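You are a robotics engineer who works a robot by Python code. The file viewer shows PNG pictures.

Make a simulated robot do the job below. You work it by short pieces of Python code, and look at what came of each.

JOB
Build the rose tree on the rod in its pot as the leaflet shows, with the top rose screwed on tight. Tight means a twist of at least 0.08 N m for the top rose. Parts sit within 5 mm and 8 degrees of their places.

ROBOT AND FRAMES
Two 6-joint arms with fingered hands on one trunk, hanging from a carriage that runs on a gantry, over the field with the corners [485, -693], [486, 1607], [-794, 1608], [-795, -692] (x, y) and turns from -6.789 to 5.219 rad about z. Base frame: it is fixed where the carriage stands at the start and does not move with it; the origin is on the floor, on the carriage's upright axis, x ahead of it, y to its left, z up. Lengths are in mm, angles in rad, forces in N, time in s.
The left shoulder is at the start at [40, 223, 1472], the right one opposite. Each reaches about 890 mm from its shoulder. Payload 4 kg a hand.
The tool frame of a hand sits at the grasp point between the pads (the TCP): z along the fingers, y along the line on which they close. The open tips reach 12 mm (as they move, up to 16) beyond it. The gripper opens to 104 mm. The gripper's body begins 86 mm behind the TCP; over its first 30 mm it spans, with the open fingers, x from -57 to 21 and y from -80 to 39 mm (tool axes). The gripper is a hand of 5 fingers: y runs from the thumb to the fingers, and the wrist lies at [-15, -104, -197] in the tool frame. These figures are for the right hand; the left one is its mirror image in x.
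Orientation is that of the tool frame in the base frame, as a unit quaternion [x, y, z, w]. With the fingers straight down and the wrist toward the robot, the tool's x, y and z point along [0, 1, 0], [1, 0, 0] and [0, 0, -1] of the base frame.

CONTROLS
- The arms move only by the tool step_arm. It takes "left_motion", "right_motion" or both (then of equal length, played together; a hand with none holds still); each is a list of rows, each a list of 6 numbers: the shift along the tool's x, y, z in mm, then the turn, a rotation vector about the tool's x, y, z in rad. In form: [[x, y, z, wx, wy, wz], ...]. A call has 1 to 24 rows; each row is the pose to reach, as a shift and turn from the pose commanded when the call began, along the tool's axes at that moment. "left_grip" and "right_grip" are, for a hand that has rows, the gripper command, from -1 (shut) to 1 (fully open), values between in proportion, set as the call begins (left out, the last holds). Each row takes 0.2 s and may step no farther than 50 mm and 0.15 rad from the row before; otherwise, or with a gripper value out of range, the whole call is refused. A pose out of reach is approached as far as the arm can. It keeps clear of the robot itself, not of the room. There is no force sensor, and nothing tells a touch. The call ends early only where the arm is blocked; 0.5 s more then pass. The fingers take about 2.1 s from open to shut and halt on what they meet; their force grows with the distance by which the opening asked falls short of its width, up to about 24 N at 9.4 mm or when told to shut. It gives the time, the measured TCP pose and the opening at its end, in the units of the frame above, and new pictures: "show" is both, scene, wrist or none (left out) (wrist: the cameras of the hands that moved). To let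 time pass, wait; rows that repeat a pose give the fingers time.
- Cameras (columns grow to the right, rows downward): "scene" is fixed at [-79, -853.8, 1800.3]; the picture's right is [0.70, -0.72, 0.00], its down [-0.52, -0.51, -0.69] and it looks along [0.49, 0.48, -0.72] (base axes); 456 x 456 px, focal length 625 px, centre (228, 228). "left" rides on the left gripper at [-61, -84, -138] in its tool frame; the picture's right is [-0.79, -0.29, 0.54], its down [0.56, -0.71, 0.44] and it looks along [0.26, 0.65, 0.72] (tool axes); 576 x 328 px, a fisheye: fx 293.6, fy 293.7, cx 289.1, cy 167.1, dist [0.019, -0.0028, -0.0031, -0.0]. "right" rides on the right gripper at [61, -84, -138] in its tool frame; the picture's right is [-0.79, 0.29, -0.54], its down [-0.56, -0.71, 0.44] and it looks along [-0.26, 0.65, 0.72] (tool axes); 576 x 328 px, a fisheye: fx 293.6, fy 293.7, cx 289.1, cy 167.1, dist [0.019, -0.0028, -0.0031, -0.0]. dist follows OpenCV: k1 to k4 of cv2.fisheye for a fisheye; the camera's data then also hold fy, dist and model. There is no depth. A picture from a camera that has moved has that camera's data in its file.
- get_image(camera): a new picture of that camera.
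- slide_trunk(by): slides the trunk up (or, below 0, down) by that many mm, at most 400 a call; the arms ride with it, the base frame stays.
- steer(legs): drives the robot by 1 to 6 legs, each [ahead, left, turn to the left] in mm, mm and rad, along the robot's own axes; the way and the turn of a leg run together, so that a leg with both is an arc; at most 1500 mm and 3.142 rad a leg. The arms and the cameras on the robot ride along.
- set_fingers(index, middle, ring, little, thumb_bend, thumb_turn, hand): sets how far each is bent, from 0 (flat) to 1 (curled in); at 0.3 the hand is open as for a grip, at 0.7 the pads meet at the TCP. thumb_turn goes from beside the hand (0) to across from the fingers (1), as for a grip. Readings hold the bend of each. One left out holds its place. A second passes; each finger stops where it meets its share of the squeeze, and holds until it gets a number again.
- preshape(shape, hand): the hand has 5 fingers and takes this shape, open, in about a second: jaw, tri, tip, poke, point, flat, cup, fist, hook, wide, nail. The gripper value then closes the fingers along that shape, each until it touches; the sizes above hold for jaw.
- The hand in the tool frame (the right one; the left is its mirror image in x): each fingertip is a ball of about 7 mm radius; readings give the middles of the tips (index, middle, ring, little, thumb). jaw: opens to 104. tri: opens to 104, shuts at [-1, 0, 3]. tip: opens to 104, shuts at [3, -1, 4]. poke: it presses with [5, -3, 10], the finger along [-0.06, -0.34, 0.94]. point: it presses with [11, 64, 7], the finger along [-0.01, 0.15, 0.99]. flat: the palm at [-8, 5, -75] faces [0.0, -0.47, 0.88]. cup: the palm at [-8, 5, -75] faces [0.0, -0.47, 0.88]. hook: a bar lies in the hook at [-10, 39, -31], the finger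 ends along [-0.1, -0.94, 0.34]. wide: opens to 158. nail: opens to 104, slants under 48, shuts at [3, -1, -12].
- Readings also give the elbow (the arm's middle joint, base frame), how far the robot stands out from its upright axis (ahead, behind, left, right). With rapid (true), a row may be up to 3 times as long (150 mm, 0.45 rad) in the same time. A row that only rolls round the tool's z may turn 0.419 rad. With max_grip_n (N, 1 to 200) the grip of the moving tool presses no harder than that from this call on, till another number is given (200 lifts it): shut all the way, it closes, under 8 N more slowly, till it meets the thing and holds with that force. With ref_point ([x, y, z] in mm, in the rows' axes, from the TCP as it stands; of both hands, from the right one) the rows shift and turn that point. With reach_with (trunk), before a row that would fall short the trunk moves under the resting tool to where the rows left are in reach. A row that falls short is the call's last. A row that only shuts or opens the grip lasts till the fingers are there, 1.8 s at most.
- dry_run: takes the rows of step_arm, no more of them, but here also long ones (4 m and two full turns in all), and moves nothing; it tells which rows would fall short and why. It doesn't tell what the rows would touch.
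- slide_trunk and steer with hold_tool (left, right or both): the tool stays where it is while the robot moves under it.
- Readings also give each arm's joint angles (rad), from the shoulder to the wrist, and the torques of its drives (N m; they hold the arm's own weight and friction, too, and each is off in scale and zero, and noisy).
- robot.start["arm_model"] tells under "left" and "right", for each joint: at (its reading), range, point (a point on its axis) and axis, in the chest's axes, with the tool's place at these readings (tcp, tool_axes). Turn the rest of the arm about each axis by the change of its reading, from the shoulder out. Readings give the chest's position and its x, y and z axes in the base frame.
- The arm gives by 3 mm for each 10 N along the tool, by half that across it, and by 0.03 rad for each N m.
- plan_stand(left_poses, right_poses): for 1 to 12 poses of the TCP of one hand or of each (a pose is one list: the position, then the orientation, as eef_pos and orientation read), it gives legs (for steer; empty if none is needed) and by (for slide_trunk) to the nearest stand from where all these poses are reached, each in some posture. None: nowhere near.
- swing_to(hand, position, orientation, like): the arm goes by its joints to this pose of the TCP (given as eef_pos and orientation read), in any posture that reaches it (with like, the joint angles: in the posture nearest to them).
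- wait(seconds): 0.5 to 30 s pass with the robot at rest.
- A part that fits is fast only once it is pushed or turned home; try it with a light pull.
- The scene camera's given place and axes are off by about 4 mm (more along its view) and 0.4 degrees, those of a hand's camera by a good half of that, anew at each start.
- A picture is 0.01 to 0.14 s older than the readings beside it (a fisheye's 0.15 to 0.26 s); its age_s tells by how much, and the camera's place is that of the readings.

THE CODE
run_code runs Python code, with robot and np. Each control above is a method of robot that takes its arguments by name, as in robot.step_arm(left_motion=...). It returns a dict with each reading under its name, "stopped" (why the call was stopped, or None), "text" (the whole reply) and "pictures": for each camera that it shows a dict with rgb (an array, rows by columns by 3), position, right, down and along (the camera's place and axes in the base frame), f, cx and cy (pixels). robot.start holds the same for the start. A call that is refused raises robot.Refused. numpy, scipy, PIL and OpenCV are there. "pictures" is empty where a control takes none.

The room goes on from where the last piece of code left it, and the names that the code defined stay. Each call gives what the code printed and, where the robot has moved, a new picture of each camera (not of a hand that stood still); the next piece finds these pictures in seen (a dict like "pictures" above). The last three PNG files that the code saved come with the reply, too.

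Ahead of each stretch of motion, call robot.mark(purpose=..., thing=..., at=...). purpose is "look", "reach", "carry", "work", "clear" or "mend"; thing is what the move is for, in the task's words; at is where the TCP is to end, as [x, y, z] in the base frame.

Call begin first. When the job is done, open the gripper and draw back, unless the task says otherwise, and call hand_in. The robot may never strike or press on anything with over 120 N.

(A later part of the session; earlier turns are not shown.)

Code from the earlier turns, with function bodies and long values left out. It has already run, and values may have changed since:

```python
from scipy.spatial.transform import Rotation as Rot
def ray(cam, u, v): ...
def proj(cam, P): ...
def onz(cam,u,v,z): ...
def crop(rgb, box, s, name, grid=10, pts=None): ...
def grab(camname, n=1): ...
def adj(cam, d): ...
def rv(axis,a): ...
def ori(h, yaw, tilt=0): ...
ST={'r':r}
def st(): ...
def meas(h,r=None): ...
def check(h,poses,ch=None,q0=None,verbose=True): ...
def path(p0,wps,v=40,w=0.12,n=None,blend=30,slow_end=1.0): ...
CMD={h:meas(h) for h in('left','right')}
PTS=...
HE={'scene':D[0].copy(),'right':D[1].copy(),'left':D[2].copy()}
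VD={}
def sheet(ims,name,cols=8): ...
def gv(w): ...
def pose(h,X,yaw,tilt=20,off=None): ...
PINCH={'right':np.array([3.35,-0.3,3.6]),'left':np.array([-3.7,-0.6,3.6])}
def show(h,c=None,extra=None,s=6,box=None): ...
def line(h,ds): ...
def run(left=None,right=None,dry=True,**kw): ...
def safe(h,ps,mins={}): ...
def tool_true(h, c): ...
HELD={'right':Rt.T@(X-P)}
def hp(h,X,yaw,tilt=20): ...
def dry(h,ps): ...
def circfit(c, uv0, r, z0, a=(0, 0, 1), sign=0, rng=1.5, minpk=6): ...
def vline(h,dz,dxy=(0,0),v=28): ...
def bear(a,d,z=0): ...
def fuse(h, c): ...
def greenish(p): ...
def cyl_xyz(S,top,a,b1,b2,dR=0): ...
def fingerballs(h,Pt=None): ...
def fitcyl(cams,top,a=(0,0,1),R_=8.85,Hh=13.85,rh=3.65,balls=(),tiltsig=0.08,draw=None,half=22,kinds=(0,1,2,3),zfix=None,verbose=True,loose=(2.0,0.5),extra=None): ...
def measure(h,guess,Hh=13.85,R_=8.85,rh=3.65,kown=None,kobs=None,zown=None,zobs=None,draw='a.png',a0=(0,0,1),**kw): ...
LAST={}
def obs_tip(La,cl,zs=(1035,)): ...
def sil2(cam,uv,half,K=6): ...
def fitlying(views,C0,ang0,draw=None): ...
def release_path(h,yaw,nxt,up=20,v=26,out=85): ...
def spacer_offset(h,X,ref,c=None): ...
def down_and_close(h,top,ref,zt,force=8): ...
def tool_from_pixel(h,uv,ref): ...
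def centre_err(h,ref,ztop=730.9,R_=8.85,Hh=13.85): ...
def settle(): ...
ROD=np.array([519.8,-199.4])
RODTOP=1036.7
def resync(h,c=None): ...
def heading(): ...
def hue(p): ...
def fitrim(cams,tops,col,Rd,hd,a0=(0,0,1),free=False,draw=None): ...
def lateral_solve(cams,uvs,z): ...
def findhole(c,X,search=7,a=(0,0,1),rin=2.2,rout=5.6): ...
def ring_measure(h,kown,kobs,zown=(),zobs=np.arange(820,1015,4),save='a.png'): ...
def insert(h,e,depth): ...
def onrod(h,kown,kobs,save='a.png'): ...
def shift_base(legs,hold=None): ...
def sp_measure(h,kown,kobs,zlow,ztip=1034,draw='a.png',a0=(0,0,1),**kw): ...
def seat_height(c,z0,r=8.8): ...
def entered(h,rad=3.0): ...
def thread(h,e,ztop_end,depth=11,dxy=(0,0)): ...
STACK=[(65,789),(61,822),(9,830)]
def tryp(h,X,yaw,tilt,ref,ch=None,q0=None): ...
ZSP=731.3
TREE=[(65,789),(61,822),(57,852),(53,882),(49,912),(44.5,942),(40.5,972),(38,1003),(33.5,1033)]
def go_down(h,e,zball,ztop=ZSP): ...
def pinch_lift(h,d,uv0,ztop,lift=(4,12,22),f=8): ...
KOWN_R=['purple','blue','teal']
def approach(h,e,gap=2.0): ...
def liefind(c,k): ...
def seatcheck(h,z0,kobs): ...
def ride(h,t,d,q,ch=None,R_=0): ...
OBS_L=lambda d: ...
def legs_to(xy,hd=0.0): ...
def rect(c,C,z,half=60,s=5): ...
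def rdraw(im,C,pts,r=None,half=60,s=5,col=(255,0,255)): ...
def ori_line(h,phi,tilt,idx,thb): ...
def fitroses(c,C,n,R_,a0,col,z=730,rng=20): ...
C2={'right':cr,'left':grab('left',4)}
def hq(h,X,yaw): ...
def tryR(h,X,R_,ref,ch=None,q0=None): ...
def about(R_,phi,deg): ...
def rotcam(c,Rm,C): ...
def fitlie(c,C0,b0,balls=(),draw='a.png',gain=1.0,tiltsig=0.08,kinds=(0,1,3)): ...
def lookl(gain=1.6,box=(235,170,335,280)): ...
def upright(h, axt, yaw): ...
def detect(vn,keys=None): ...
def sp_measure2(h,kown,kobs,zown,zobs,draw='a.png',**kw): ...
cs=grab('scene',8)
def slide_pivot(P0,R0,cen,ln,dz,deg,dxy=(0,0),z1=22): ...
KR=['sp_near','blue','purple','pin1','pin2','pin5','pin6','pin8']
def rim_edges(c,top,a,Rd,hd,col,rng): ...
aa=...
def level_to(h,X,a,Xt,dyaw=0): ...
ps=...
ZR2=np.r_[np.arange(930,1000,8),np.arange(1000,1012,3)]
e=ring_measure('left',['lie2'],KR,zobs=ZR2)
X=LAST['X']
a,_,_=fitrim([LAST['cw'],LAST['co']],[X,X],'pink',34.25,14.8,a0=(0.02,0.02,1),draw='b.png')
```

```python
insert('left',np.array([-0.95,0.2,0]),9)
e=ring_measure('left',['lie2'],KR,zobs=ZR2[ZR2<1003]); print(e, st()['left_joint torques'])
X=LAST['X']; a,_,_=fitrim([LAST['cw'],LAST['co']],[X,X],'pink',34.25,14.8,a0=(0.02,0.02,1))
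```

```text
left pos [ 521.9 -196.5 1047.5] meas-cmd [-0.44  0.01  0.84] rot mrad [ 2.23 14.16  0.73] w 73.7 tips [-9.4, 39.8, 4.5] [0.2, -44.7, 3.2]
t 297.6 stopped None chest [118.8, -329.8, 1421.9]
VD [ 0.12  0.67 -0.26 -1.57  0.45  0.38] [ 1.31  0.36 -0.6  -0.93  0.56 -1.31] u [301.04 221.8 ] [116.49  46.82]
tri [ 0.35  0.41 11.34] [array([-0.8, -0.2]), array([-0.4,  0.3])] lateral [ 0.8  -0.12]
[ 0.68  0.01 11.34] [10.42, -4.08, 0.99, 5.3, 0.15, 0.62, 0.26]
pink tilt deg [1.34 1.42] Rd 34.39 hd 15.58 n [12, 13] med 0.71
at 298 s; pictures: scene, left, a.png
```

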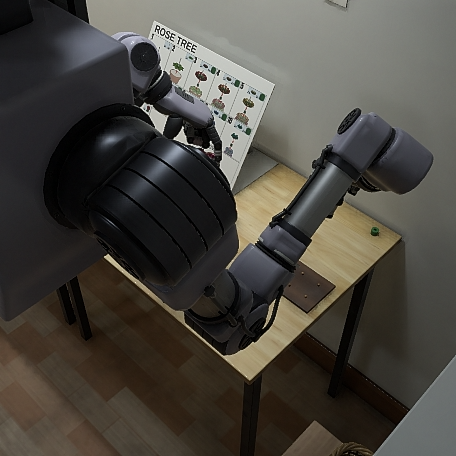

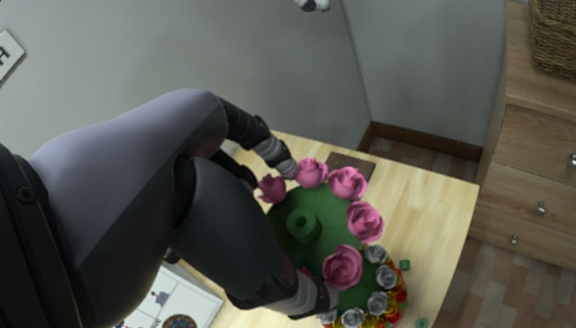

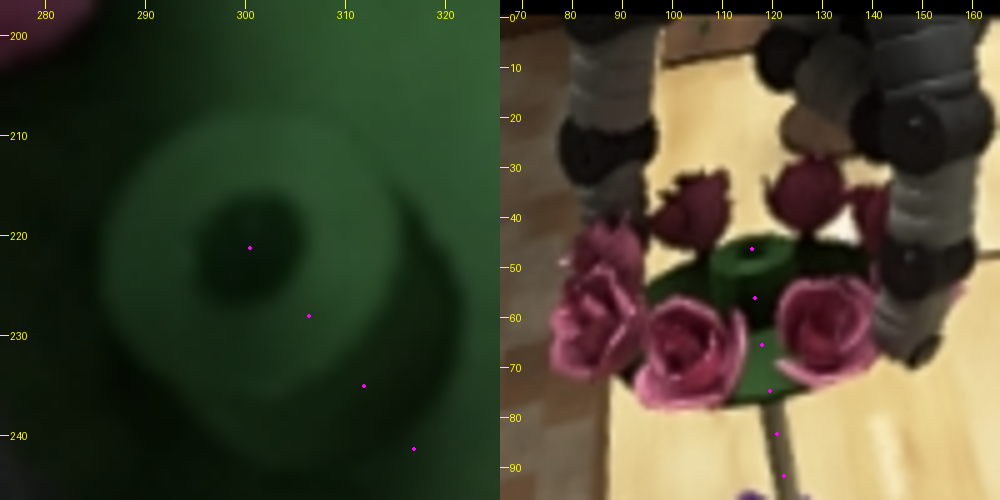

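```python
r=run(left=line('left',[[0,0,-4],[0,0,-10],[0,0,-14]])); settle()
c=grab('left',3); P,Rt,cc=fuse('left',c); uv,_=circfit(cc,(301,221.8),3.6,(P+Rt@HELD['left'])[2],sign=1); show('left',c,None,s=5).save('b.png')
patch=c['rgb'][214:228,294:308].astype(int); nb=int(((patch[...,0]>patch[...,1]-8)&(patch.min(2)>25)).sum()); print(uv,nb,st()['left_joint torques'])
if nb>10:
    ps=vline('left',937-(RODTOP+e[2]-14),(1.0,0.6),v=28); safe('left',ps,dict(rod=3)); r=run(left=ps); settle(); c=grab('left',3); im=show('left',c,None,s=3,box=(150,60,420,328)); im.save('c.png')
    robot.mark(purpose='clear',thing='pink rose ring',at=[575,-130,975])
    r=run(left=line('left',[[0,0,0]]),left_grip=gv(90)); settle()
    seatcheck('left',933.7,KR)
```

```text
left pos [ 522.6 -197.6 1031.5] meas-cmd [ 0.26 -1.09 -1.16] rot mrad [ 2.23 14.16  0.73] w 73.6 tips [-9.4, 39.8, 4.5] [0.8, -44.7, 3.3]
t 299.0 stopped None chest [118.9, -329.8, 1421.9]
[309.25 214.27] 77 [10.16, -4.01, 1.08, 5.35, 0.21, 0.56, 0.27]
left n 5 ikerr 0.0 margin 0.22 dq 0.08 {'rod': 4, 'stack': 37, 'table': 231, 'leaflet': 285, 'wall': 352} q [-0.05 -0.12  1.97  0.45 -1.53 -0.58]
left pos [ 522.2 -197.4  935.9] meas-cmd [-1.14 -1.49  0.28] rot mrad [ 2.23 14.16  0.73] w 73.2 tips [-9.4, 39.8, 4.5] [1.2, -44.7, 2.7]
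t 300.9 stopped None chest [119.0, -329.9, 1422.0]
left pos [ 522.2 -197.3  935.9] meas-cmd [-1.14 -1.39  0.28] rot mrad [ 2.23 14.16  0.73] w 90.4 tips [-10.2, 50.6, 4.2] [0.2, -52.7, 2.5]
t 302.9 stopped None chest [118.9, -329.9, 1421.9]
pinch [ 519.7  -199.45  932.63] own (np.float32(16.40458), np.float64(931.45)) 90.1
obs (np.float32(27.665188), np.float64(933.2))
at 303 s; pictures: scene, left, b.png, c.png, a.png
```

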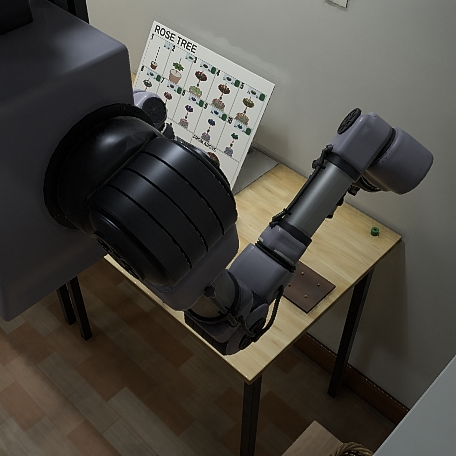

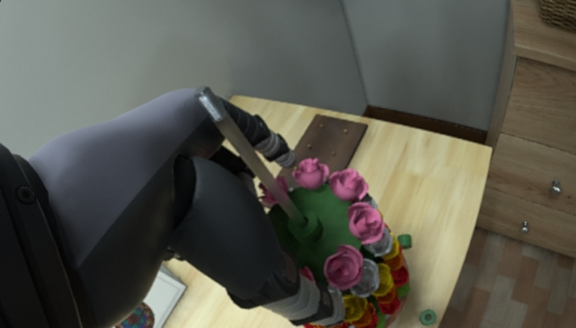

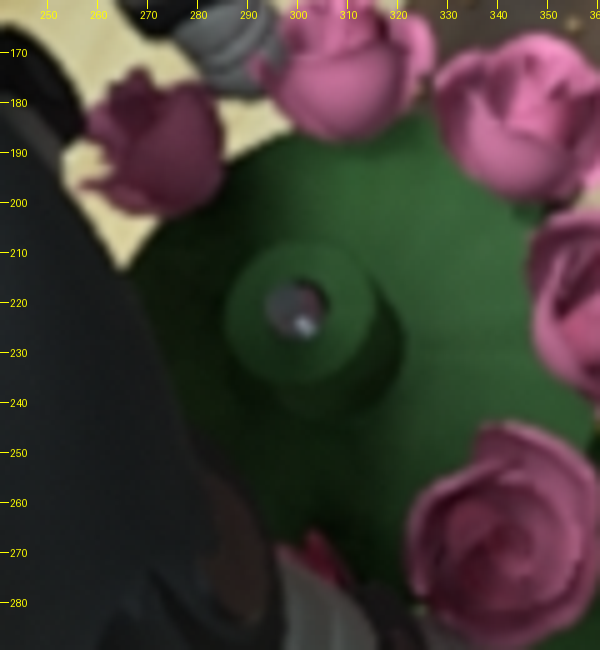

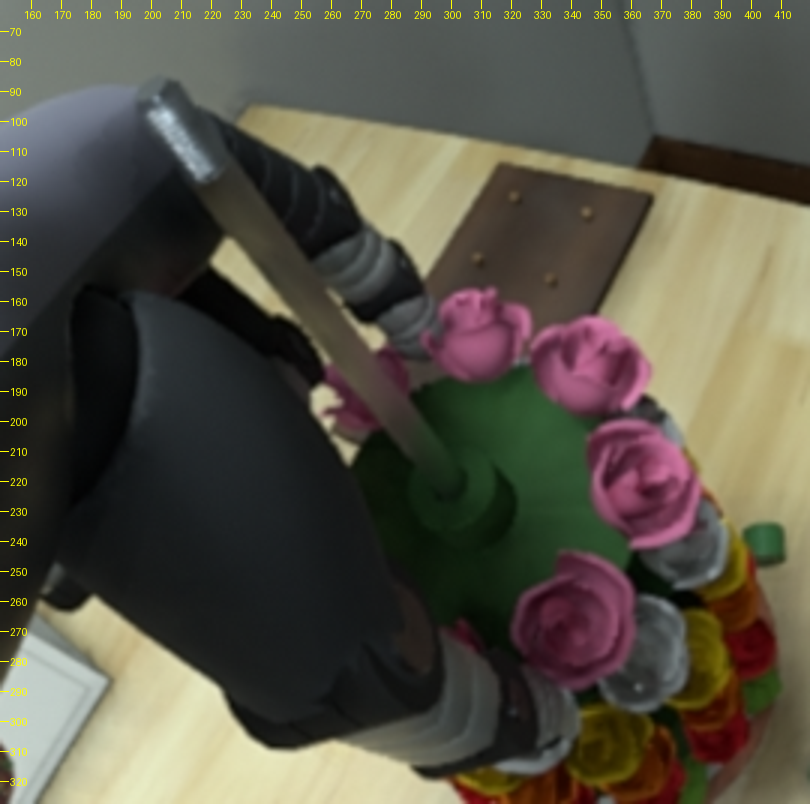

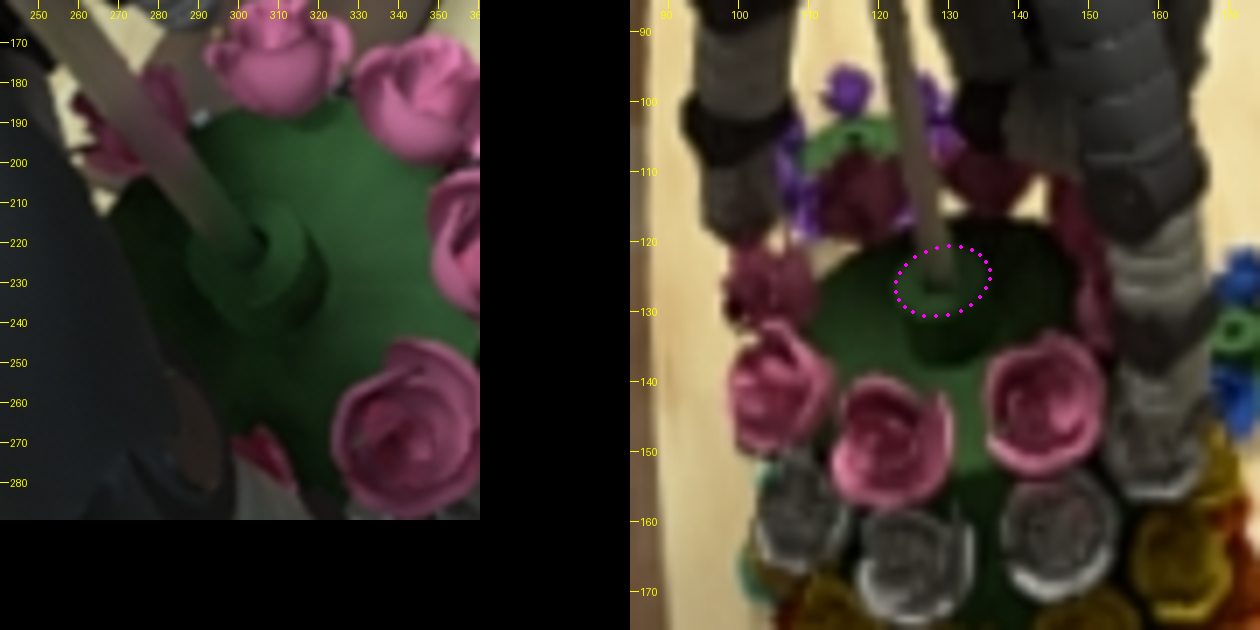

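```python
STACK[:]=TREE[:6]; Xf=PTS['sp_far']; I3=np.eye(3); print(Xf)
for cx_,cy_ in((340,-71),(340,-130),(340,-180),(370,-130),(370,-180)):
    for yw,tl in((-35,20),(-50,20),(-50,30),(-70,25)):
        t=tryR('right',np.r_[Xf[:2],730.5],ori('right',yw,tl),PINCH['right'],(np.array([cx_,cy_,1422.]),I3),np.array([0.3,0,0.9,-0.8,-0.4,1.5]))
        print(cx_,cy_,yw,tl,t)
cs=grab('scene',4); csa=adj(cs,VD['S10']); print([onz(csa,*u,717.3) for u in((402,236.5),(247,383))])
```

```text
[ 904.9  -406.74  731.35]
340 -71 -35 20 (0.0, 0.31, {'rod': 111, 'stack': 138, 'table': 28, 'leaflet': 249, 'wall': 7}, array([ 0.46,  0.1 ,  0.35, -0.25, -0.1 ,  0.96]))
340 -71 -50 20 (0.0, 0.24, {'rod': 111, 'stack': 129, 'table': 28, 'leaflet': 234, 'wall': 13}, array([ 0.43,  0.12,  0.28, -1.33, -0.18,  2.24]))
340 -71 -50 30 (132.2, 0.0, {'rod': 146, 'stack': 146, 'table': 20, 'leaflet': 251, 'wall': 17}, array([ 0.38,  0.26,  0.42, -2.58,  0.04,  3.  ]))
340 -71 -70 25 (0.0, 0.15, {'rod': 102, 'stack': 119, 'table': 25, 'leaflet': 218, 'wall': 25}, array([ 0.47,  0.07,  0.19, -1.49, -0.4 ,  2.71]))
340 -130 -35 20 (0.0, 0.37, {'rod': 131, 'stack': 144, 'table': 28, 'leaflet': 249, 'wall': 7}, array([ 0.39,  0.03,  0.41, -0.8 , -0.13,  1.49]))
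340 -130 -50 20 (0.0, 0.35, {'rod': 124, 'stack': 132, 'table': 28, 'leaflet': 234, 'wall': 13}, array([ 0.39,  0.01,  0.38, -1.24, -0.29,  2.12]))
340 -130 -50 30 (22.5, 0.0, {'rod': 154, 'stack': 146, 'table': 20, 'leaflet': 251, 'wall': 17}, array([ 0.35,  0.13,  0.37, -2.09, -0.1 ,  3.  ]))
340 -130 -70 25 (0.0, 0.2, {'rod': 117, 'stack': 124, 'table': 25, 'leaflet': 218, 'wall': 25}, array([ 0.44, -0.02,  0.24, -1.47, -0.49,  2.67]))
340 -180 -35 20 (0.0, 0.38, {'rod': 157, 'stack': 157, 'table': 28, 'leaflet': 249, 'wall': 7}, array([ 0.37, -0.02,  0.42, -1.08, -0.16,  1.75]))
340 -180 -50 20 (0.0, 0.34, {'rod': 144, 'stack': 145, 'table': 28, 'leaflet': 234, 'wall': 13}, array([ 0.38, -0.06,  0.38, -1.33, -0.36,  2.19]))
340 -180 -50 30 (0.0, 0.13, {'rod': 166, 'stack': 152, 'table': 20, 'leaflet': 251, 'wall': 17}, array([ 0.34,  0.03,  0.38, -1.89, -0.19,  2.87]))
340 -180 -70 25 (0.0, 0.13, {'rod': 141, 'stack': 139, 'table': 25, 'leaflet': 218, 'wall': 25}, array([ 0.48, -0.09,  0.16, -1.56, -0.56,  2.75]))
370 -130 -35 20 (0.0, 0.41, {'rod': 116, 'stack': 128, 'table': 28, 'leaflet': 249, 'wall': 7}, array([ 0.24,  0.01,  0.7 , -0.45, -0.26,  1.12]))
370 -130 -50 20 (0.0, 0.39, {'rod': 109, 'stack': 116, 'table': 28, 'leaflet': 234, 'wall': 13}, array([ 0.24, -0.01,  0.62, -1.  , -0.35,  1.86]))
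370 -130 -50 30 (0.0, 0.38, {'rod': 137, 'stack': 130, 'table': 20, 'leaflet': 251, 'wall': 17}, array([ 0.21,  0.09,  0.56, -1.61, -0.13,  2.62]))
370 -130 -70 25 (0.0, 0.36, {'rod': 98, 'stack': 105, 'table': 25, 'leaflet': 218, 'wall': 25}, array([ 0.27, -0.04,  0.52, -1.28, -0.53,  2.44]))
370 -180 -35 20 (0.0, 0.35, {'rod': 140, 'stack': 141, 'table': 28, 'leaflet': 249, 'wall': 7}, array([ 0.23, -0.06,  0.68, -0.73, -0.26,  1.37]))
370 -180 -50 20 (0.0, 0.32, {'rod': 131, 'stack': 130, 'table': 28, 'leaflet': 234, 'wall': 13}, array([ 0.24, -0.08,  0.61, -1.14, -0.4 ,  1.96]))
370 -180 -50 30 (0.0, 0.4, {'rod': 153, 'stack': 140, 'table': 20, 'leaflet': 251, 'wall': 17}, array([ 0.2 , -0.  ,  0.58, -1.58, -0.21,  2.54]))
370 -180 -70 25 (0.0, 0.28, {'rod': 120, 'stack': 120, 'table': 25, 'leaflet': 218, 'wall': 25}, array([ 0.29, -0.12,  0.49, -1.38, -0.59,  2.51]))
Traceback (most recent call last):
  File "code178", line 6, in <module>
    cs=grab('scene',4); csa=adj(cs,VD['S10']); print([onz(csa,*u,717.3) for u in((402,236.5),(247,383))])
                                   ~~^^^^^^^
KeyError: 'S10'
at 303 s; pictures: none, as the robot has not moved
```

```python
ct=adj(C2['right'],HE['right']); print([onz(ct,*u,717.3).round(0) for u in((188,72),(280,133))])
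print([onz(cs,*u,717.3).round(0) for u in((402,236.5),(247,383))])
w=ray(cs,3,316); t=(13-cs['position'][0])/w[0]; A_=cs['position']+t*w; print('rear bottom corner',A_); print('front',onz(cs,108,252,A_[2]))
crop(cs['rgb'],(0,100,260,360),3,None,20).save('a.png')
for dz in(0,-50,-80):
  for cx_,cy_ in((340,-130),(355,-130)):
    t=tryR('right',np.r_[Xf[:2],730.5],ori('right',-52,20),PINCH['right'],(np.array([cx_,cy_,1422.+dz]),I3),np.array([0.3,0,0.9,-0.8,-0.4,1.5])); print(dz,cx_,t)
```

```text
[array([939., -78., 717.]), array([ 923., -186.,  717.])]
[array([ 925., -447.,  717.]), array([ 388., -449.,  717.])]
rear bottom corner [  13.   -490.03 1352.7 ]
front [ 123.17 -496.59 1352.7 ]
0 340 (0.0, 0.34, {'rod': 123, 'stack': 131, 'table': 28, 'leaflet': 233, 'wall': 14}, array([ 0.39,  0.01,  0.37, -1.25, -0.32,  2.16]))
0 355 (0.0, 0.4, {'rod': 114, 'stack': 121, 'table': 28, 'leaflet': 233, 'wall': 14}, array([ 0.31, -0.  ,  0.51, -1.12, -0.35,  2.01]))
-50 340 (0.0, 0.36, {'rod': 89, 'stack': 82, 'table': 28, 'leaflet': 233, 'wall': 14}, array([ 0.25, -0.04,  0.85, -0.72, -0.54,  1.54]))
-50 355 (0.0, 0.36, {'rod': 88, 'stack': 78, 'table': 28, 'leaflet': 233, 'wall': 14}, array([ 0.19, -0.04,  0.92, -0.7 , -0.56,  1.52]))
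-80 340 (0.0, 0.35, {'rod': 88, 'stack': 62, 'table': 28, 'leaflet': 233, 'wall': 14}, array([ 0.21, -0.05,  1.03, -0.61, -0.66,  1.4 ]))
-80 355 (0.0, 0.35, {'rod': 88, 'stack': 59, 'table': 28, 'leaflet': 233, 'wall': 14}, array([ 0.16, -0.06,  1.1 , -0.6 , -0.67,  1.38]))
at 303 s; pictures: a.png
```

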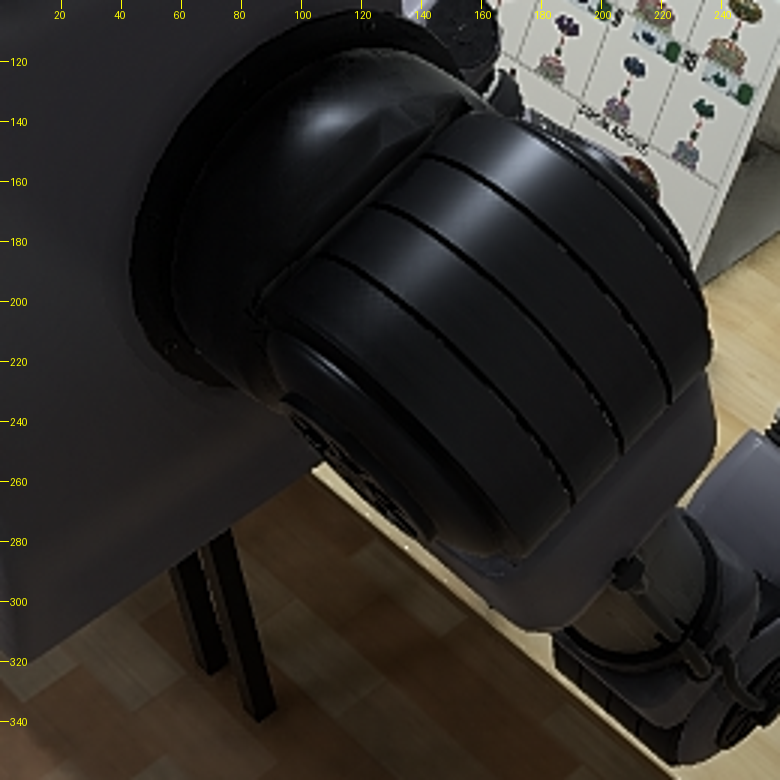

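```python
d,lg=legs_to([385,-140]); P,Rt=CMD['left']
tL=pose('left',[545,-75,1045],-45)
pL=path(CMD['left'],[(P+[0,0,15],Rt),(P+bear(50,18,28),Rt),(P+bear(55,70,40),Rt),tL],v=28,blend=8); n=max(len(pL),17)
pL=path(CMD['left'],[(P+[0,0,15],Rt),(P+bear(50,18,28),Rt),(P+bear(55,70,40),Rt),tL],n=n,blend=8)
tR=pose('right',np.r_[Xf[:2]-d+[-25,0],840],-55); pR=path(CMD['right'],[tR],n=n)
safe('left',pL,dict(rod=3)); safe('right',pR)
for h,t,ps in(('left',tL,pL),('right',tR,pR)): print(h,ride(h,t,d,check(h,ps,verbose=False)[3]),dry(h,ps))
print(dry('right',pR+[pose('right',np.r_[Xf[:2]-d,730],-55)]))
```

```text
left n 17 ikerr 0.0 margin 0.28 dq 0.07 {'rod': 4, 'stack': 14, 'table': 237, 'leaflet': 262, 'wall': 313} q [ 0.13  0.51  2.02  1.17 -1.61 -0.26]
right n 17 ikerr 0.0 margin 0.19 dq 0.18 {'rod': 226, 'stack': 222, 'table': 137, 'leaflet': 434, 'wall': 274} q [-0.03 -0.11  1.41 -0.61 -0.81  1.34]
left {'rod': 109, 'stack': 141, 'table': 342, 'leaflet': 95, 'wall': 53} every row is in reach
right {'rod': 87, 'stack': 104, 'table': 137, 'leaflet': 237, 'wall': 40} every row is in reach
every row is in reach
at 303 s; pictures: scene
```

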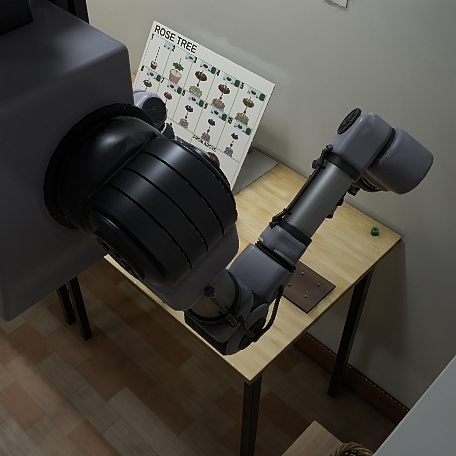

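```python
ST['r']=robot.preshape(shape='tip',hand='right')
r=run(left=pL,right=pR,right_grip=gv(28))
robot.mark(purpose='reach',thing='spacer 6',at=[904.9,-406.7,731])
shift_base(lg)
cr=grab('right',4); P,Rt,cc=fuse('right',cr); print(P+Rt@PINCH['right'],proj(cc,Xf))
crop(cr['rgb'],(130,110,380,328),4,None,10,proj(cc,np.r_[[Xf],[[x,y,717.3] for x in(935,945) for y in np.arange(-460,-250,15)]])-.5).save('a.png')
```

```text
left pos [ 547.3  -73.3 1046.9] meas-cmd [-0.93 -0.41 -0.29] rot mrad [ 6.41 12.72 -1.48] w 90.1 tips [-10.2, 50.6, 4.2] [0.2, -52.7, 2.5]
right pos [ 610.1 -600.5  839.9] meas-cmd [-1.06 -1.05 -2.29] rot mrad [4.01 4.51 2.85] w 28.5 tips [7.2, 20.0, 4.5] [0.1, -22.2, 3.9]
t 308.2 stopped None chest [118.8, -329.8, 1421.9]
steer None [382.3, -139.2, 1422.2] -0.0 []
left pos [ 812.9  114.8 1046.6] meas-cmd [-0.19 -0.16 -0.52] rot mrad [ 1.21 12.31 -2.79] w 90.1 tips [-10.2, 50.6, 4.2] [0.2, -52.7, 2.5]
right pos [ 873.5 -410.8  839.6] meas-cmd [-0.82 -0.47 -1.14] rot mrad [4.25 4.93 4.77] w 28.5 tips [7.2, 20.0, 4.5] [0.1, -22.2, 3.9]
t 311.2 stopped None chest [382.7, -139.0, 1422.2]
[ 876.95 -407.51  838.55] [234.02 251.88]
at 311 s; pictures: scene, right, left, a.png
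```

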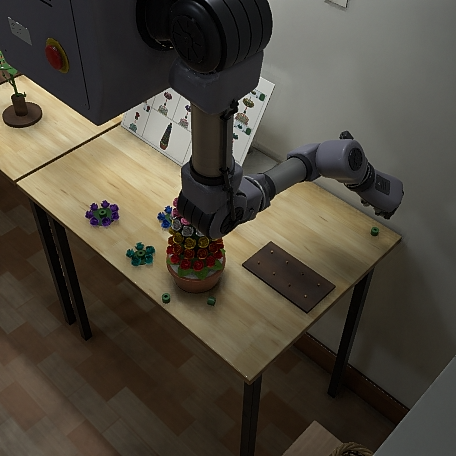

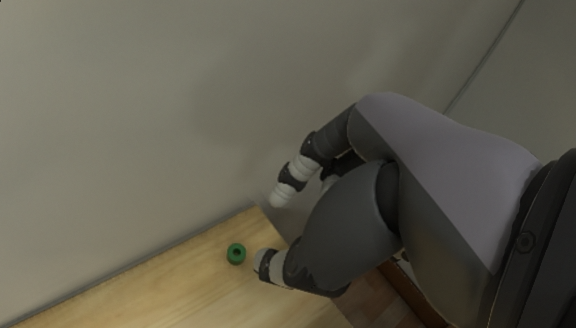

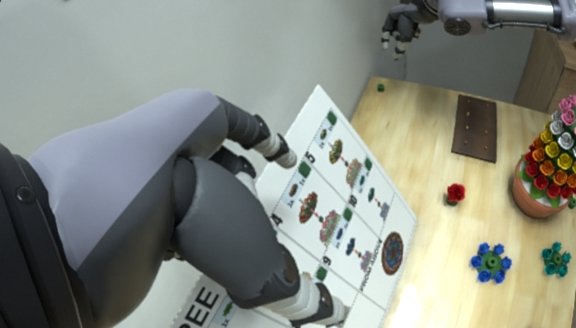

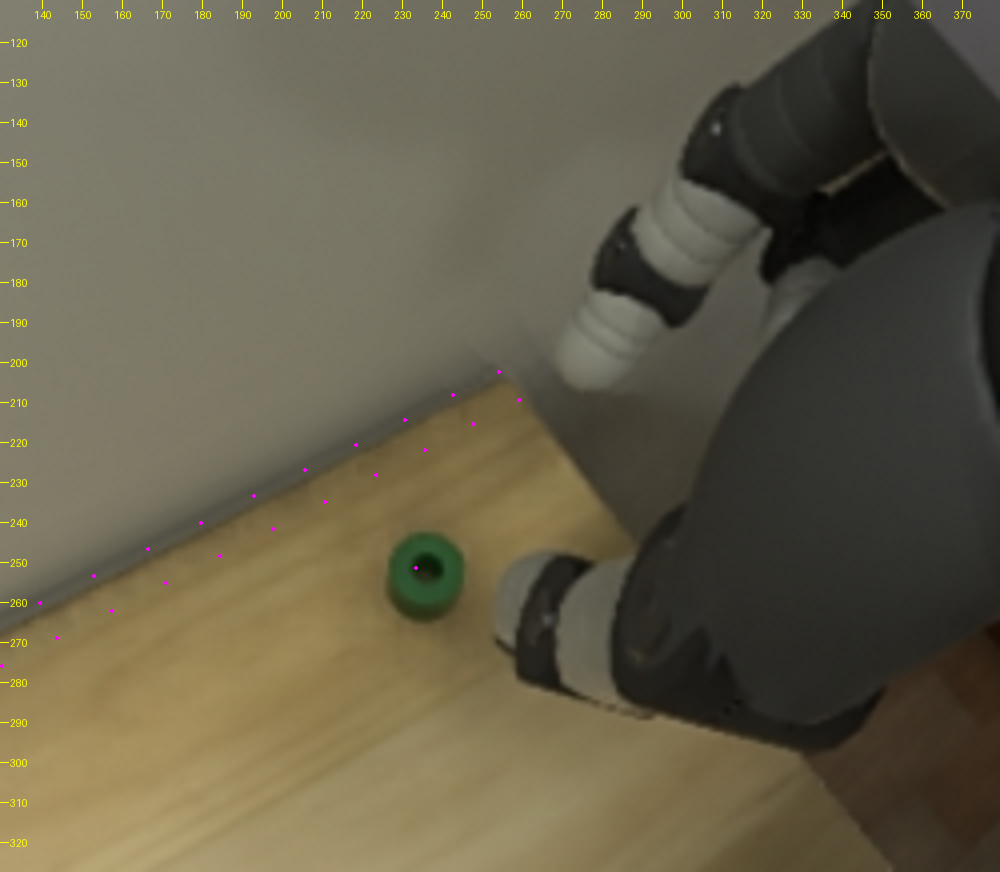

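```python
X=onz(cc,*findhole(cc,Xf),ZSP); n=P+Rt@PINCH['right']; d=np.r_[(X-n)[:2],745-n[2]]; print(X,d)
P0,R0=CMD['right']; ps=path(CMD['right'],[(P0+d*[1,1,0.7],R0),(P0+d,R0)],v=28); safe('right',ps,dict(wall=8)); r=run(right=ps); settle()
e,lat,c=centre_err('right',PINCH['right'],ZSP); im1=show('right',c,s=4)
if np.linalg.norm(e[:2])<4:
    go_down('right',e,730.0); e,lat,c=centre_err('right',PINCH['right'],ZSP)
sheet([im1,show('right',c,s=4)],'a.png')
```

```text
[ 903.49 -409.05  731.3 ] [ 26.54  -1.55 -93.55]
right n 5 ikerr 0.0 margin 0.30 dq 0.18 {'rod': 88, 'stack': 102, 'table': 42, 'leaflet': 232, 'wall': 17} q [ 0.16 -0.05  0.8  -0.93 -0.49  1.81]
right pos [ 898.6 -411.2  746.9] meas-cmd [-2.25  0.67 -0.29] rot mrad [4.25 4.93 4.77] w 28.5 tips [7.2, 20.0, 4.5] [0.1, -22.2, 3.9]
t 313.0 stopped None chest [382.7, -139.0, 1422.2]
pinch [ 901.6  -408.27  745.7 ] err [  0.74  -1.16 -14.39] lateral -0.06 along 1.38 pix [270.9  234.06]
right pos [ 899.5 -413.2  732.2] meas-cmd [-2.09 -0.16  0.7 ] rot mrad [4.58 5.04 2.9 ] w 29.0 tips [7.2, 20.0, 4.5] [0.2, -22.8, 3.4]
t 314.4 stopped None chest [382.8, -139.0, 1422.4]
pinch [ 903.3  -409.97  730.34] err [-0.08  0.9   0.98] lateral 0.45 along -0.79 pix [273.77 226.25]
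at 315 s; pictures: scene, right, a.png
```

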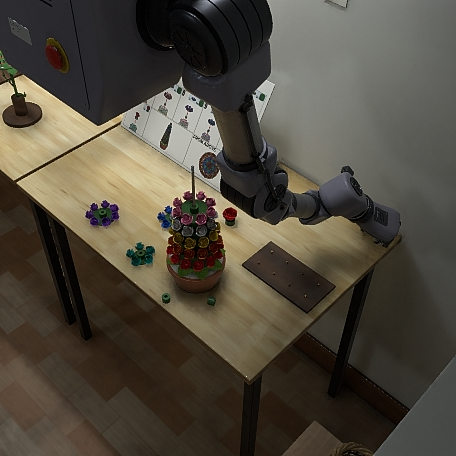

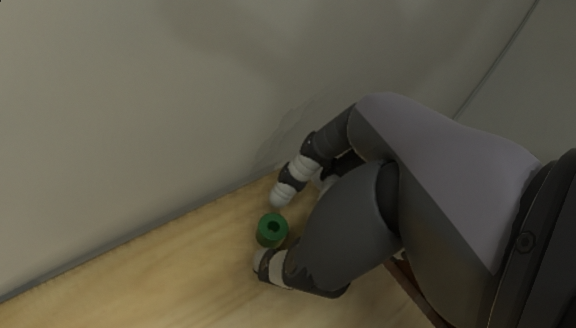

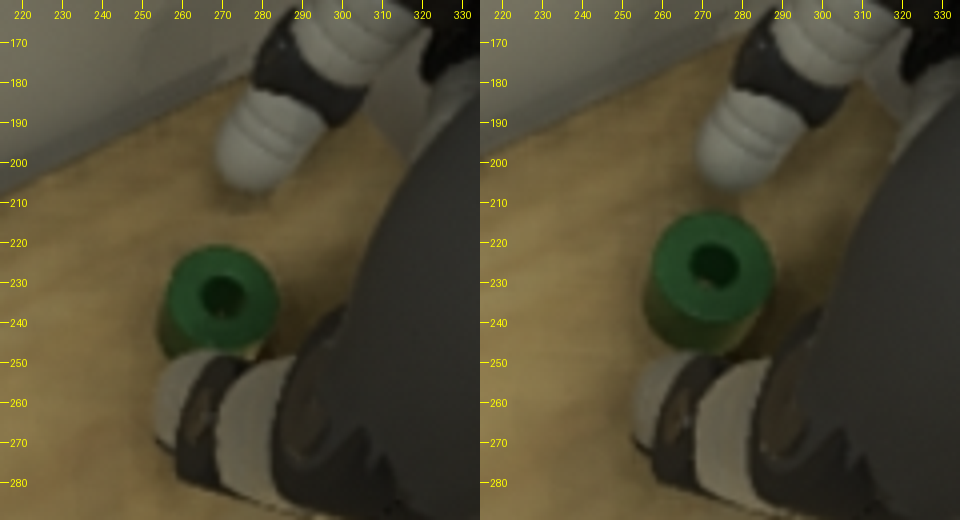

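```python
pinch_lift('right',[0,0.55,-0.3],np.array([274.3,225.6]),ZSP)
```

```text
right pos [ 901.  -413.8  733.1] meas-cmd [-0.59 -1.31  1.9 ] rot mrad [3.99 6.92 3.  ] w 27.6 tips [7.2, 20.0, 4.5] [0.2, -22.8, 3.4]
t 315.4 stopped None chest [382.7, -139.1, 1422.4]
right pos [ 900.8 -411.2  733.8] meas-cmd [-0.79  1.29  2.6 ] rot mrad [12.21  7.06  4.81] w 7.8 tips [6.4, 7.2, 4.2] [-1.0, -18.0, 3.4]
t 317.1 stopped None chest [382.8, -138.8, 1422.2]
closed: width 7.5 hole [280.02 231.98] [-0.81 -3.51  1.13] ball z 730.4200731474192
at 318 s; pictures: scene, right, a.png
```

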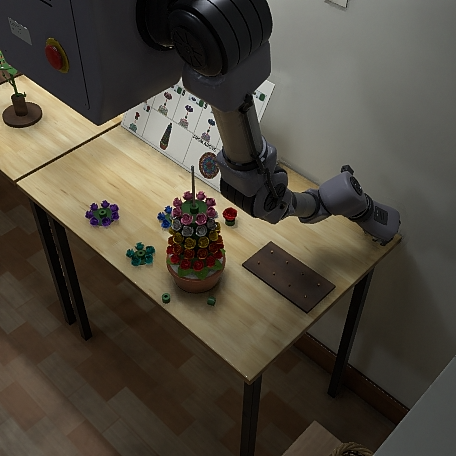

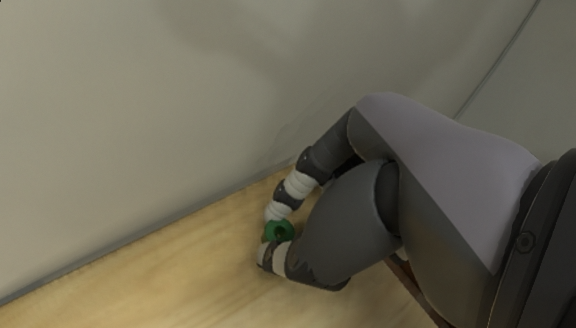

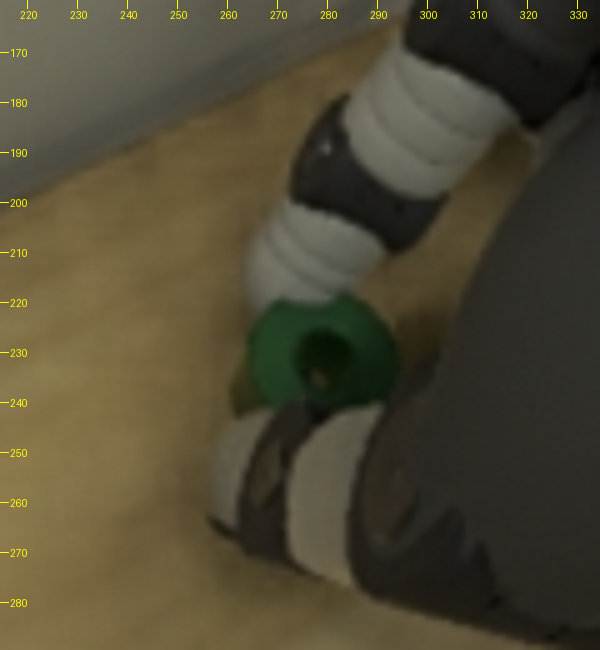

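```python
robot.mark(purpose='mend',thing='spacer 6',at=[901,-408,731])
r=run(right=line('right',[[0,0,1.3]]),right_grip=gv(28)); settle()
e,lat,c=centre_err('right',PINCH['right'],ZSP); im1=show('right',c,s=4)
r=run(right=line('right',[[e[0],e[1],0]])); settle()
e,lat,c=centre_err('right',PINCH['right'],ZSP); print(st()['right_gripper_width'],st()['right_fingertips'][::4])
sheet([im1,show('right',c,s=4)],'a.png')
```

```text
right pos [ 900.2 -412.2  733.3] meas-cmd [-1.39  0.29  0.8 ] rot mrad [8.34 6.21 3.56] w 11.1 tips [6.4, 9.2, 4.8] [0.1, -18.8, 4.1]
t 318.3 stopped None chest [383.4, -140.9, 1421.6]
pinch [ 901.94 -408.93  729.72] err [-2.33 -0.18  1.58] lateral -2.01 along -1.18 pix [277.69 227.94]
right pos [ 896.9 -412.5  733.1] meas-cmd [-2.36  0.17  0.6 ] rot mrad [3.66 6.81 4.88] w 33.9 tips [7.0, 19.5, 3.9] [-0.5, -26.8, 3.1]
t 319.6 stopped None chest [383.1, -140.8, 1421.7]
pinch [ 900.1  -409.41  730.69] err [ 0.27 -0.39  0.63] lateral -0.00 along 0.47 pix [275.06 225.03]
31.9 [[7.0, 19.5, 3.9], [0.0, -23.9, 3.1]]
at 320 s; pictures: scene, right, a.png
```

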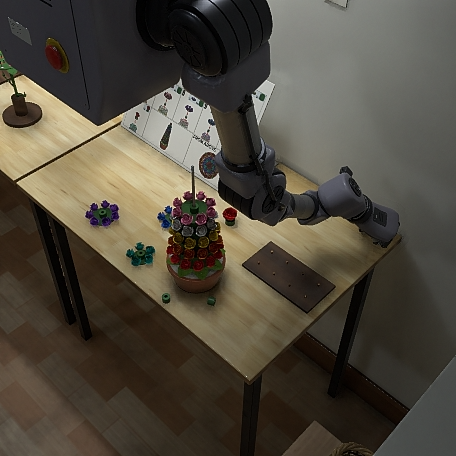

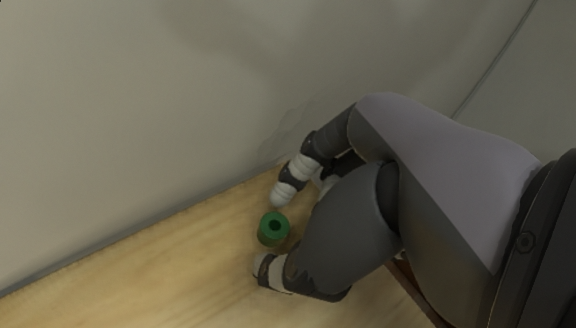

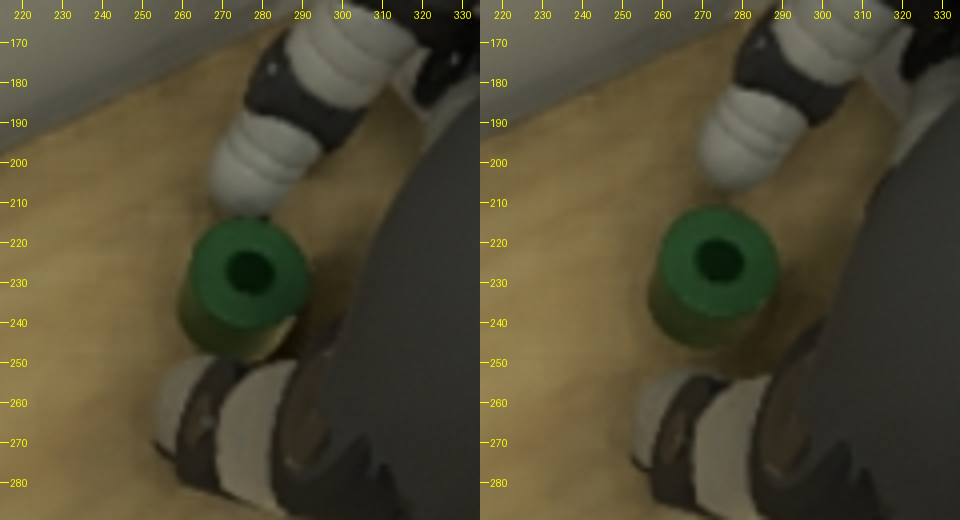

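```python
pinch_lift('right',[0.0,-0.2,0.3],np.array([274.5,225.3]),ZSP)
```

```text
right pos [ 896.9 -412.4  733.2] meas-cmd [-2.36  0.47  0.4 ] rot mrad [3.77 6.49 5.47] w 31.2 tips [7.0, 19.5, 3.9] [0.0, -23.9, 3.1]
t 320.4 stopped None chest [383.1, -140.8, 1421.7]
right pos [ 897.  -412.5  733.2] meas-cmd [-2.26  0.37  0.4 ] rot mrad [3.77 6.49 5.47] w 13.0 tips [7.0, 10.6, 4.2] [-0.3, -14.0, 2.6]
t 322.1 stopped None chest [383.1, -140.8, 1421.7]
closed: width 13.5 hole [275.41 225.43] [ 2.78 -0.52  2.6 ] ball z 730.6009399444838
right pos [ 895.9 -413.2  754.4] meas-cmd [-3.36 -0.33 -0.4 ] rot mrad [3.77 6.49 5.47] w 13.5 tips [7.0, 10.6, 4.2] [-0.5, -14.8, 3.3]
t 323.7 stopped None chest [383.1, -140.7, 1421.7]
lifted: width 13.5 hole [275.37 225.47]
at 324 s; pictures: scene, right, a.png
```

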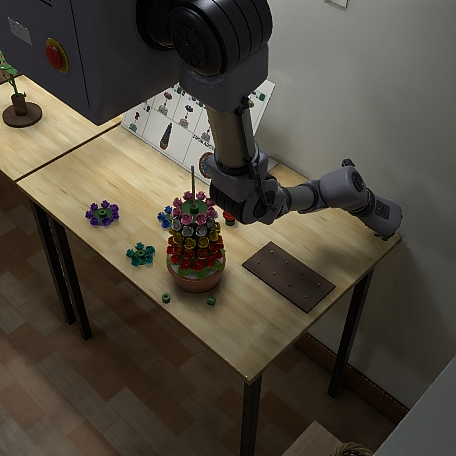

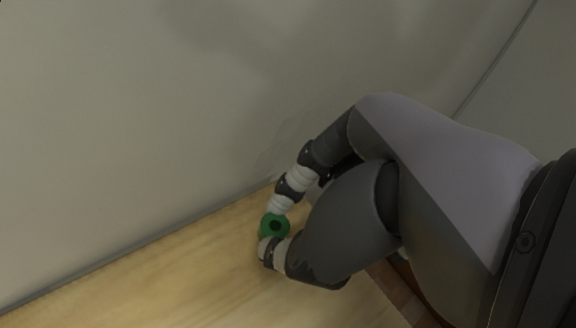

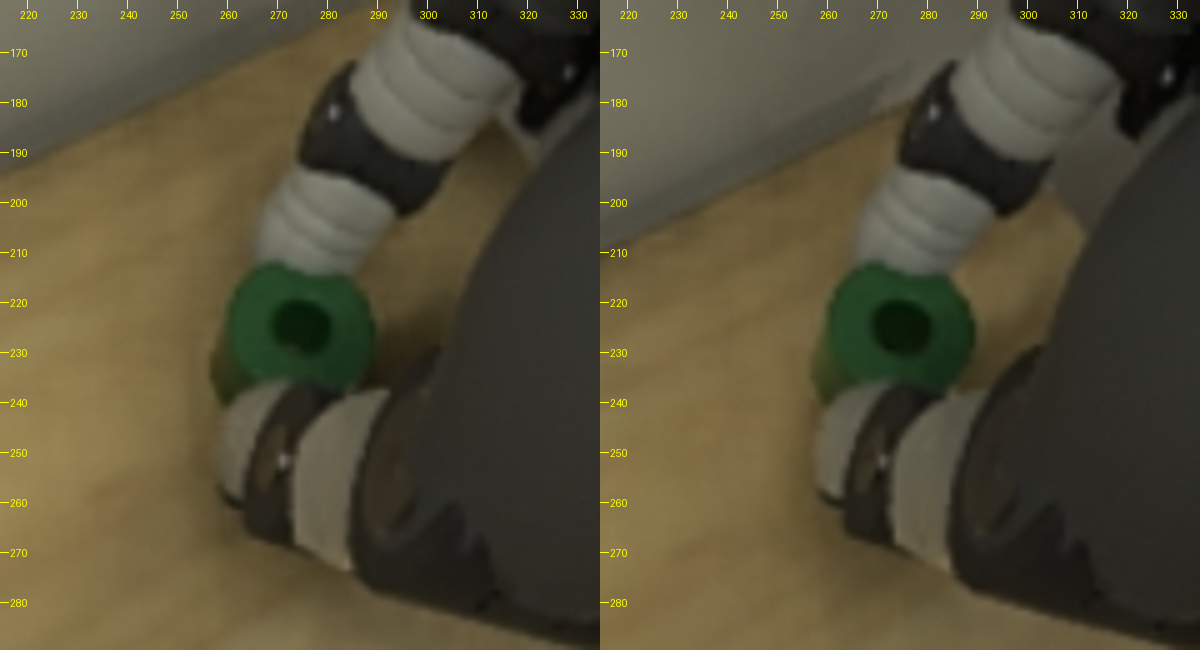

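```python
d,lg=legs_to([119,-71])
robot.mark(purpose='carry',thing='spacer 6',at=[519.8,-199.4,951])
tR=hp('right',np.r_[ROD-d,1068],30); pR=path(CMD['right'],[hp('right',[870,-385,830],-40),tR],v=42,w=0.125,blend=50)
tL=pose('left',np.r_[np.array([548,28])-d,1045],-45); pL=path(CMD['left'],[tL],n=len(pR))
q=check('right',pR)[3]; print(ride('right',tR,d,q),ride('left',tL,d,check('left',pL)[3])); safe('right',pR,dict(wall=10)); safe('left',pL)
r=run(left=pL,right=pR)
assert (meas('right')[0]+meas('right')[1]@HELD['right'])[2]>1062
shift_base(lg)
KO=['sp_near','teal','blue','pin1','pin2','pin3','pin4','pin5','pin6','pin7','pin8']
e=sp_measure('right',KOWN_R,KO,925); print(e)
```

```text
right n 14 ikerr 0.0 margin 0.14 dq 0.35 {'rod': 83, 'stack': 101, 'table': 67, 'leaflet': 218, 'wall': 24} q [ 0.06 -0.13  2.29  0.47 -1.87 -0.18]
left n 14 ikerr 0.0 margin 0.10 dq 0.06 {'rod': 177, 'stack': 185, 'table': 320, 'leaflet': 95, 'wall': 52} q [ 0.19 -0.17  2.05  0.53 -1.9  -0.4 ]
{'rod': 53, 'stack': 114, 'table': 315, 'leaflet': 221, 'wall': 91} {'rod': 177, 'stack': 185, 'table': 326, 'leaflet': 95, 'wall': 52}
right n 14 ikerr 0.0 margin 0.14 dq 0.35 {'rod': 83, 'stack': 101, 'table': 67, 'leaflet': 218, 'wall': 24} q [ 0.06 -0.13  2.29  0.47 -1.87 -0.18]
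left n 14 ikerr 0.0 margin 0.10 dq 0.06 {'rod': 177, 'stack': 185, 'table': 320, 'leaflet': 95, 'wall': 52} q [ 0.19 -0.17  2.05  0.53 -1.9  -0.4 ]
left pos [ 815.8  -41.2 1045.8] meas-cmd [ 0.47 -1.51 -1.39] rot mrad [ 0.43 14.13 -7.32] w 90.1 tips [-10.2, 50.6, 4.2] [0.2, -52.7, 2.5]
right pos [ 784.8 -273.6 1070.3] meas-cmd [-1.34 -1.64  0.81] rot mrad [ 4.72 -1.38  1.98] w 11.6 tips [7.0, 10.6, 4.2] [0.7, -14.7, 3.2]
t 327.4 stopped None chest [383.0, -140.8, 1421.7]
steer None [121.2, -70.2, 1421.4] 0.0015 []
left pos [ 552.4   29.9 1046.8] meas-cmd [-0.01 -0.65  0.54] rot mrad [ 3.63 13.32 -5.37] w 90.1 tips [-10.2, 50.6, 4.2] [0.2, -52.7, 2.5]
right pos [ 523.5 -203.9 1070.7] meas-cmd [-0.53 -1.08  0.93] rot mrad [4.98 3.03 1.12] w 11.2 tips [6.1, 12.2, 3.9] [0.3, -14.0, 3.3]
t 330.0 stopped None chest [121.0, -70.0, 1421.4]
start [ 2.58 -1.09 31.64] [array([ 0.3, -0.3]), array([0.2, 0.1])] VD [ 1.1   0.92 -0.72 -0.85 -1.12 -0.1 ] [-0.41  0.24  0.46 -0.7   1.78  0.13]
cyl top [ 522.07 -200.37 1068.27] tilt deg [-1.04 -0.84] nuis [-0.05 -0.13  0.26  0.01] n [52, 56] med 0.12
bottom [ 2.52 -0.77 17.58] top [ 2.27 -0.97 31.57]
[ 2.45 -0.83 17.58]
at 330 s; pictures: scene, right, left, a.png
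```

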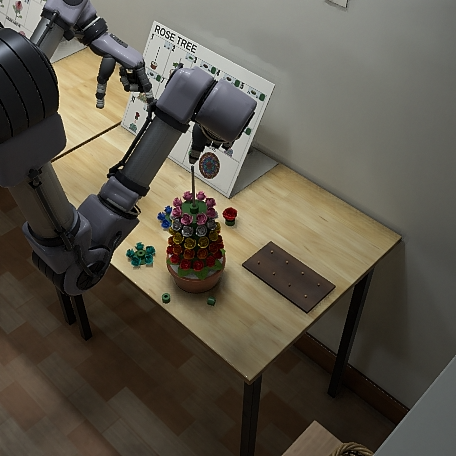

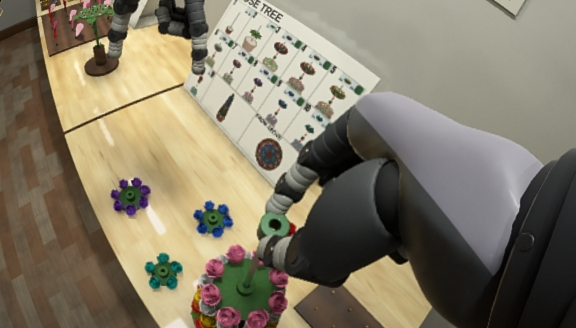

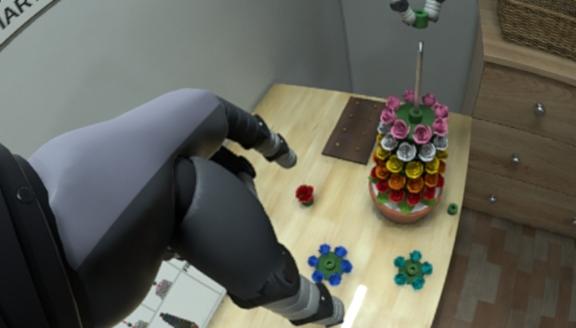

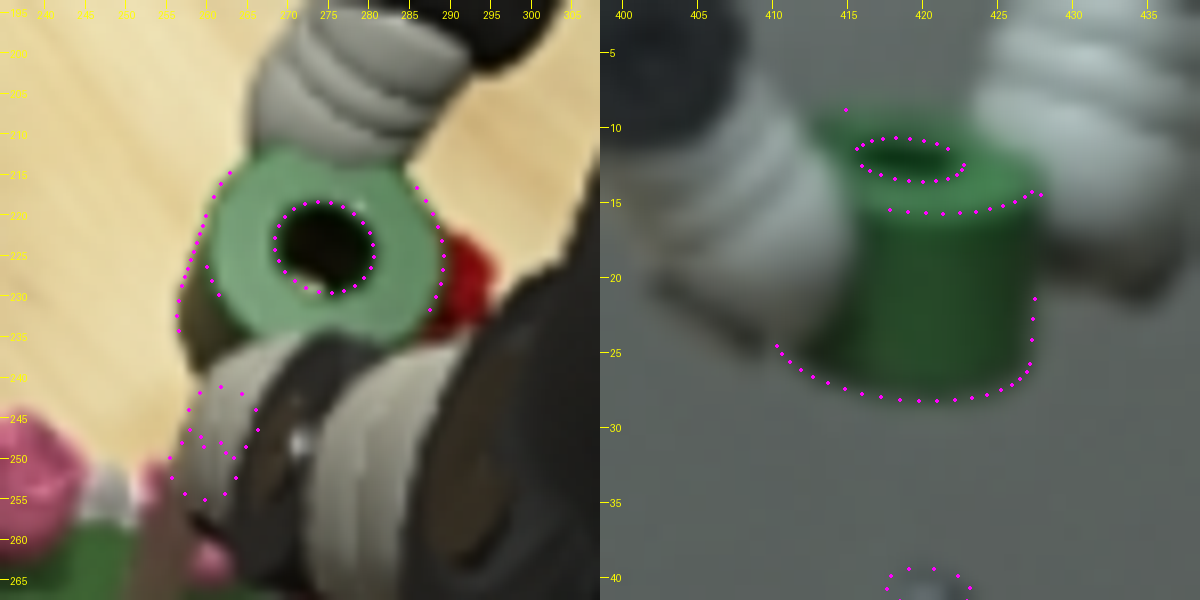

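```python
approach('right',e)
e=sp_measure('right',KOWN_R,KO,925); print(e); ok=False
if np.linalg.norm(e[:2])<1.5 and 0.5<e[2]<3.7:
    insert('right',e,10); ok,c=entered('right'); show('right',c,s=4).save('b.png'); print(ok)
```

```text
right pos [ 523.2 -203.4 1053.6] meas-cmd [ 1.62 -1.41 -0.59] rot mrad [4.98 3.03 1.12] w 11.2 tips [6.1, 12.2, 3.9] [0.3, -14.0, 3.3]
t 331.7 stopped None chest [121.1, -70.0, 1421.4]
start [ 1.67 -0.57 16.5 ] [array([-0.4,  0.3]), array([-0.2, -0.2])] VD [ 0.36  0.75 -0.46 -0.59 -2.66  0.24] [-0.26  0.31  0.26 -0.61  1.59 -0.09]
cyl top [ 521.11 -200.21 1052.84] tilt deg [-0.25 -0.42] nuis [ 0.45  0.7   0.21 -0.04] n [53, 52] med 0.15
bottom [ 1.37 -0.71  2.14] top [ 1.31 -0.81 16.14]
[ 1.36 -0.74  2.14]
at 332 s; pictures: scene, right, a.png
```

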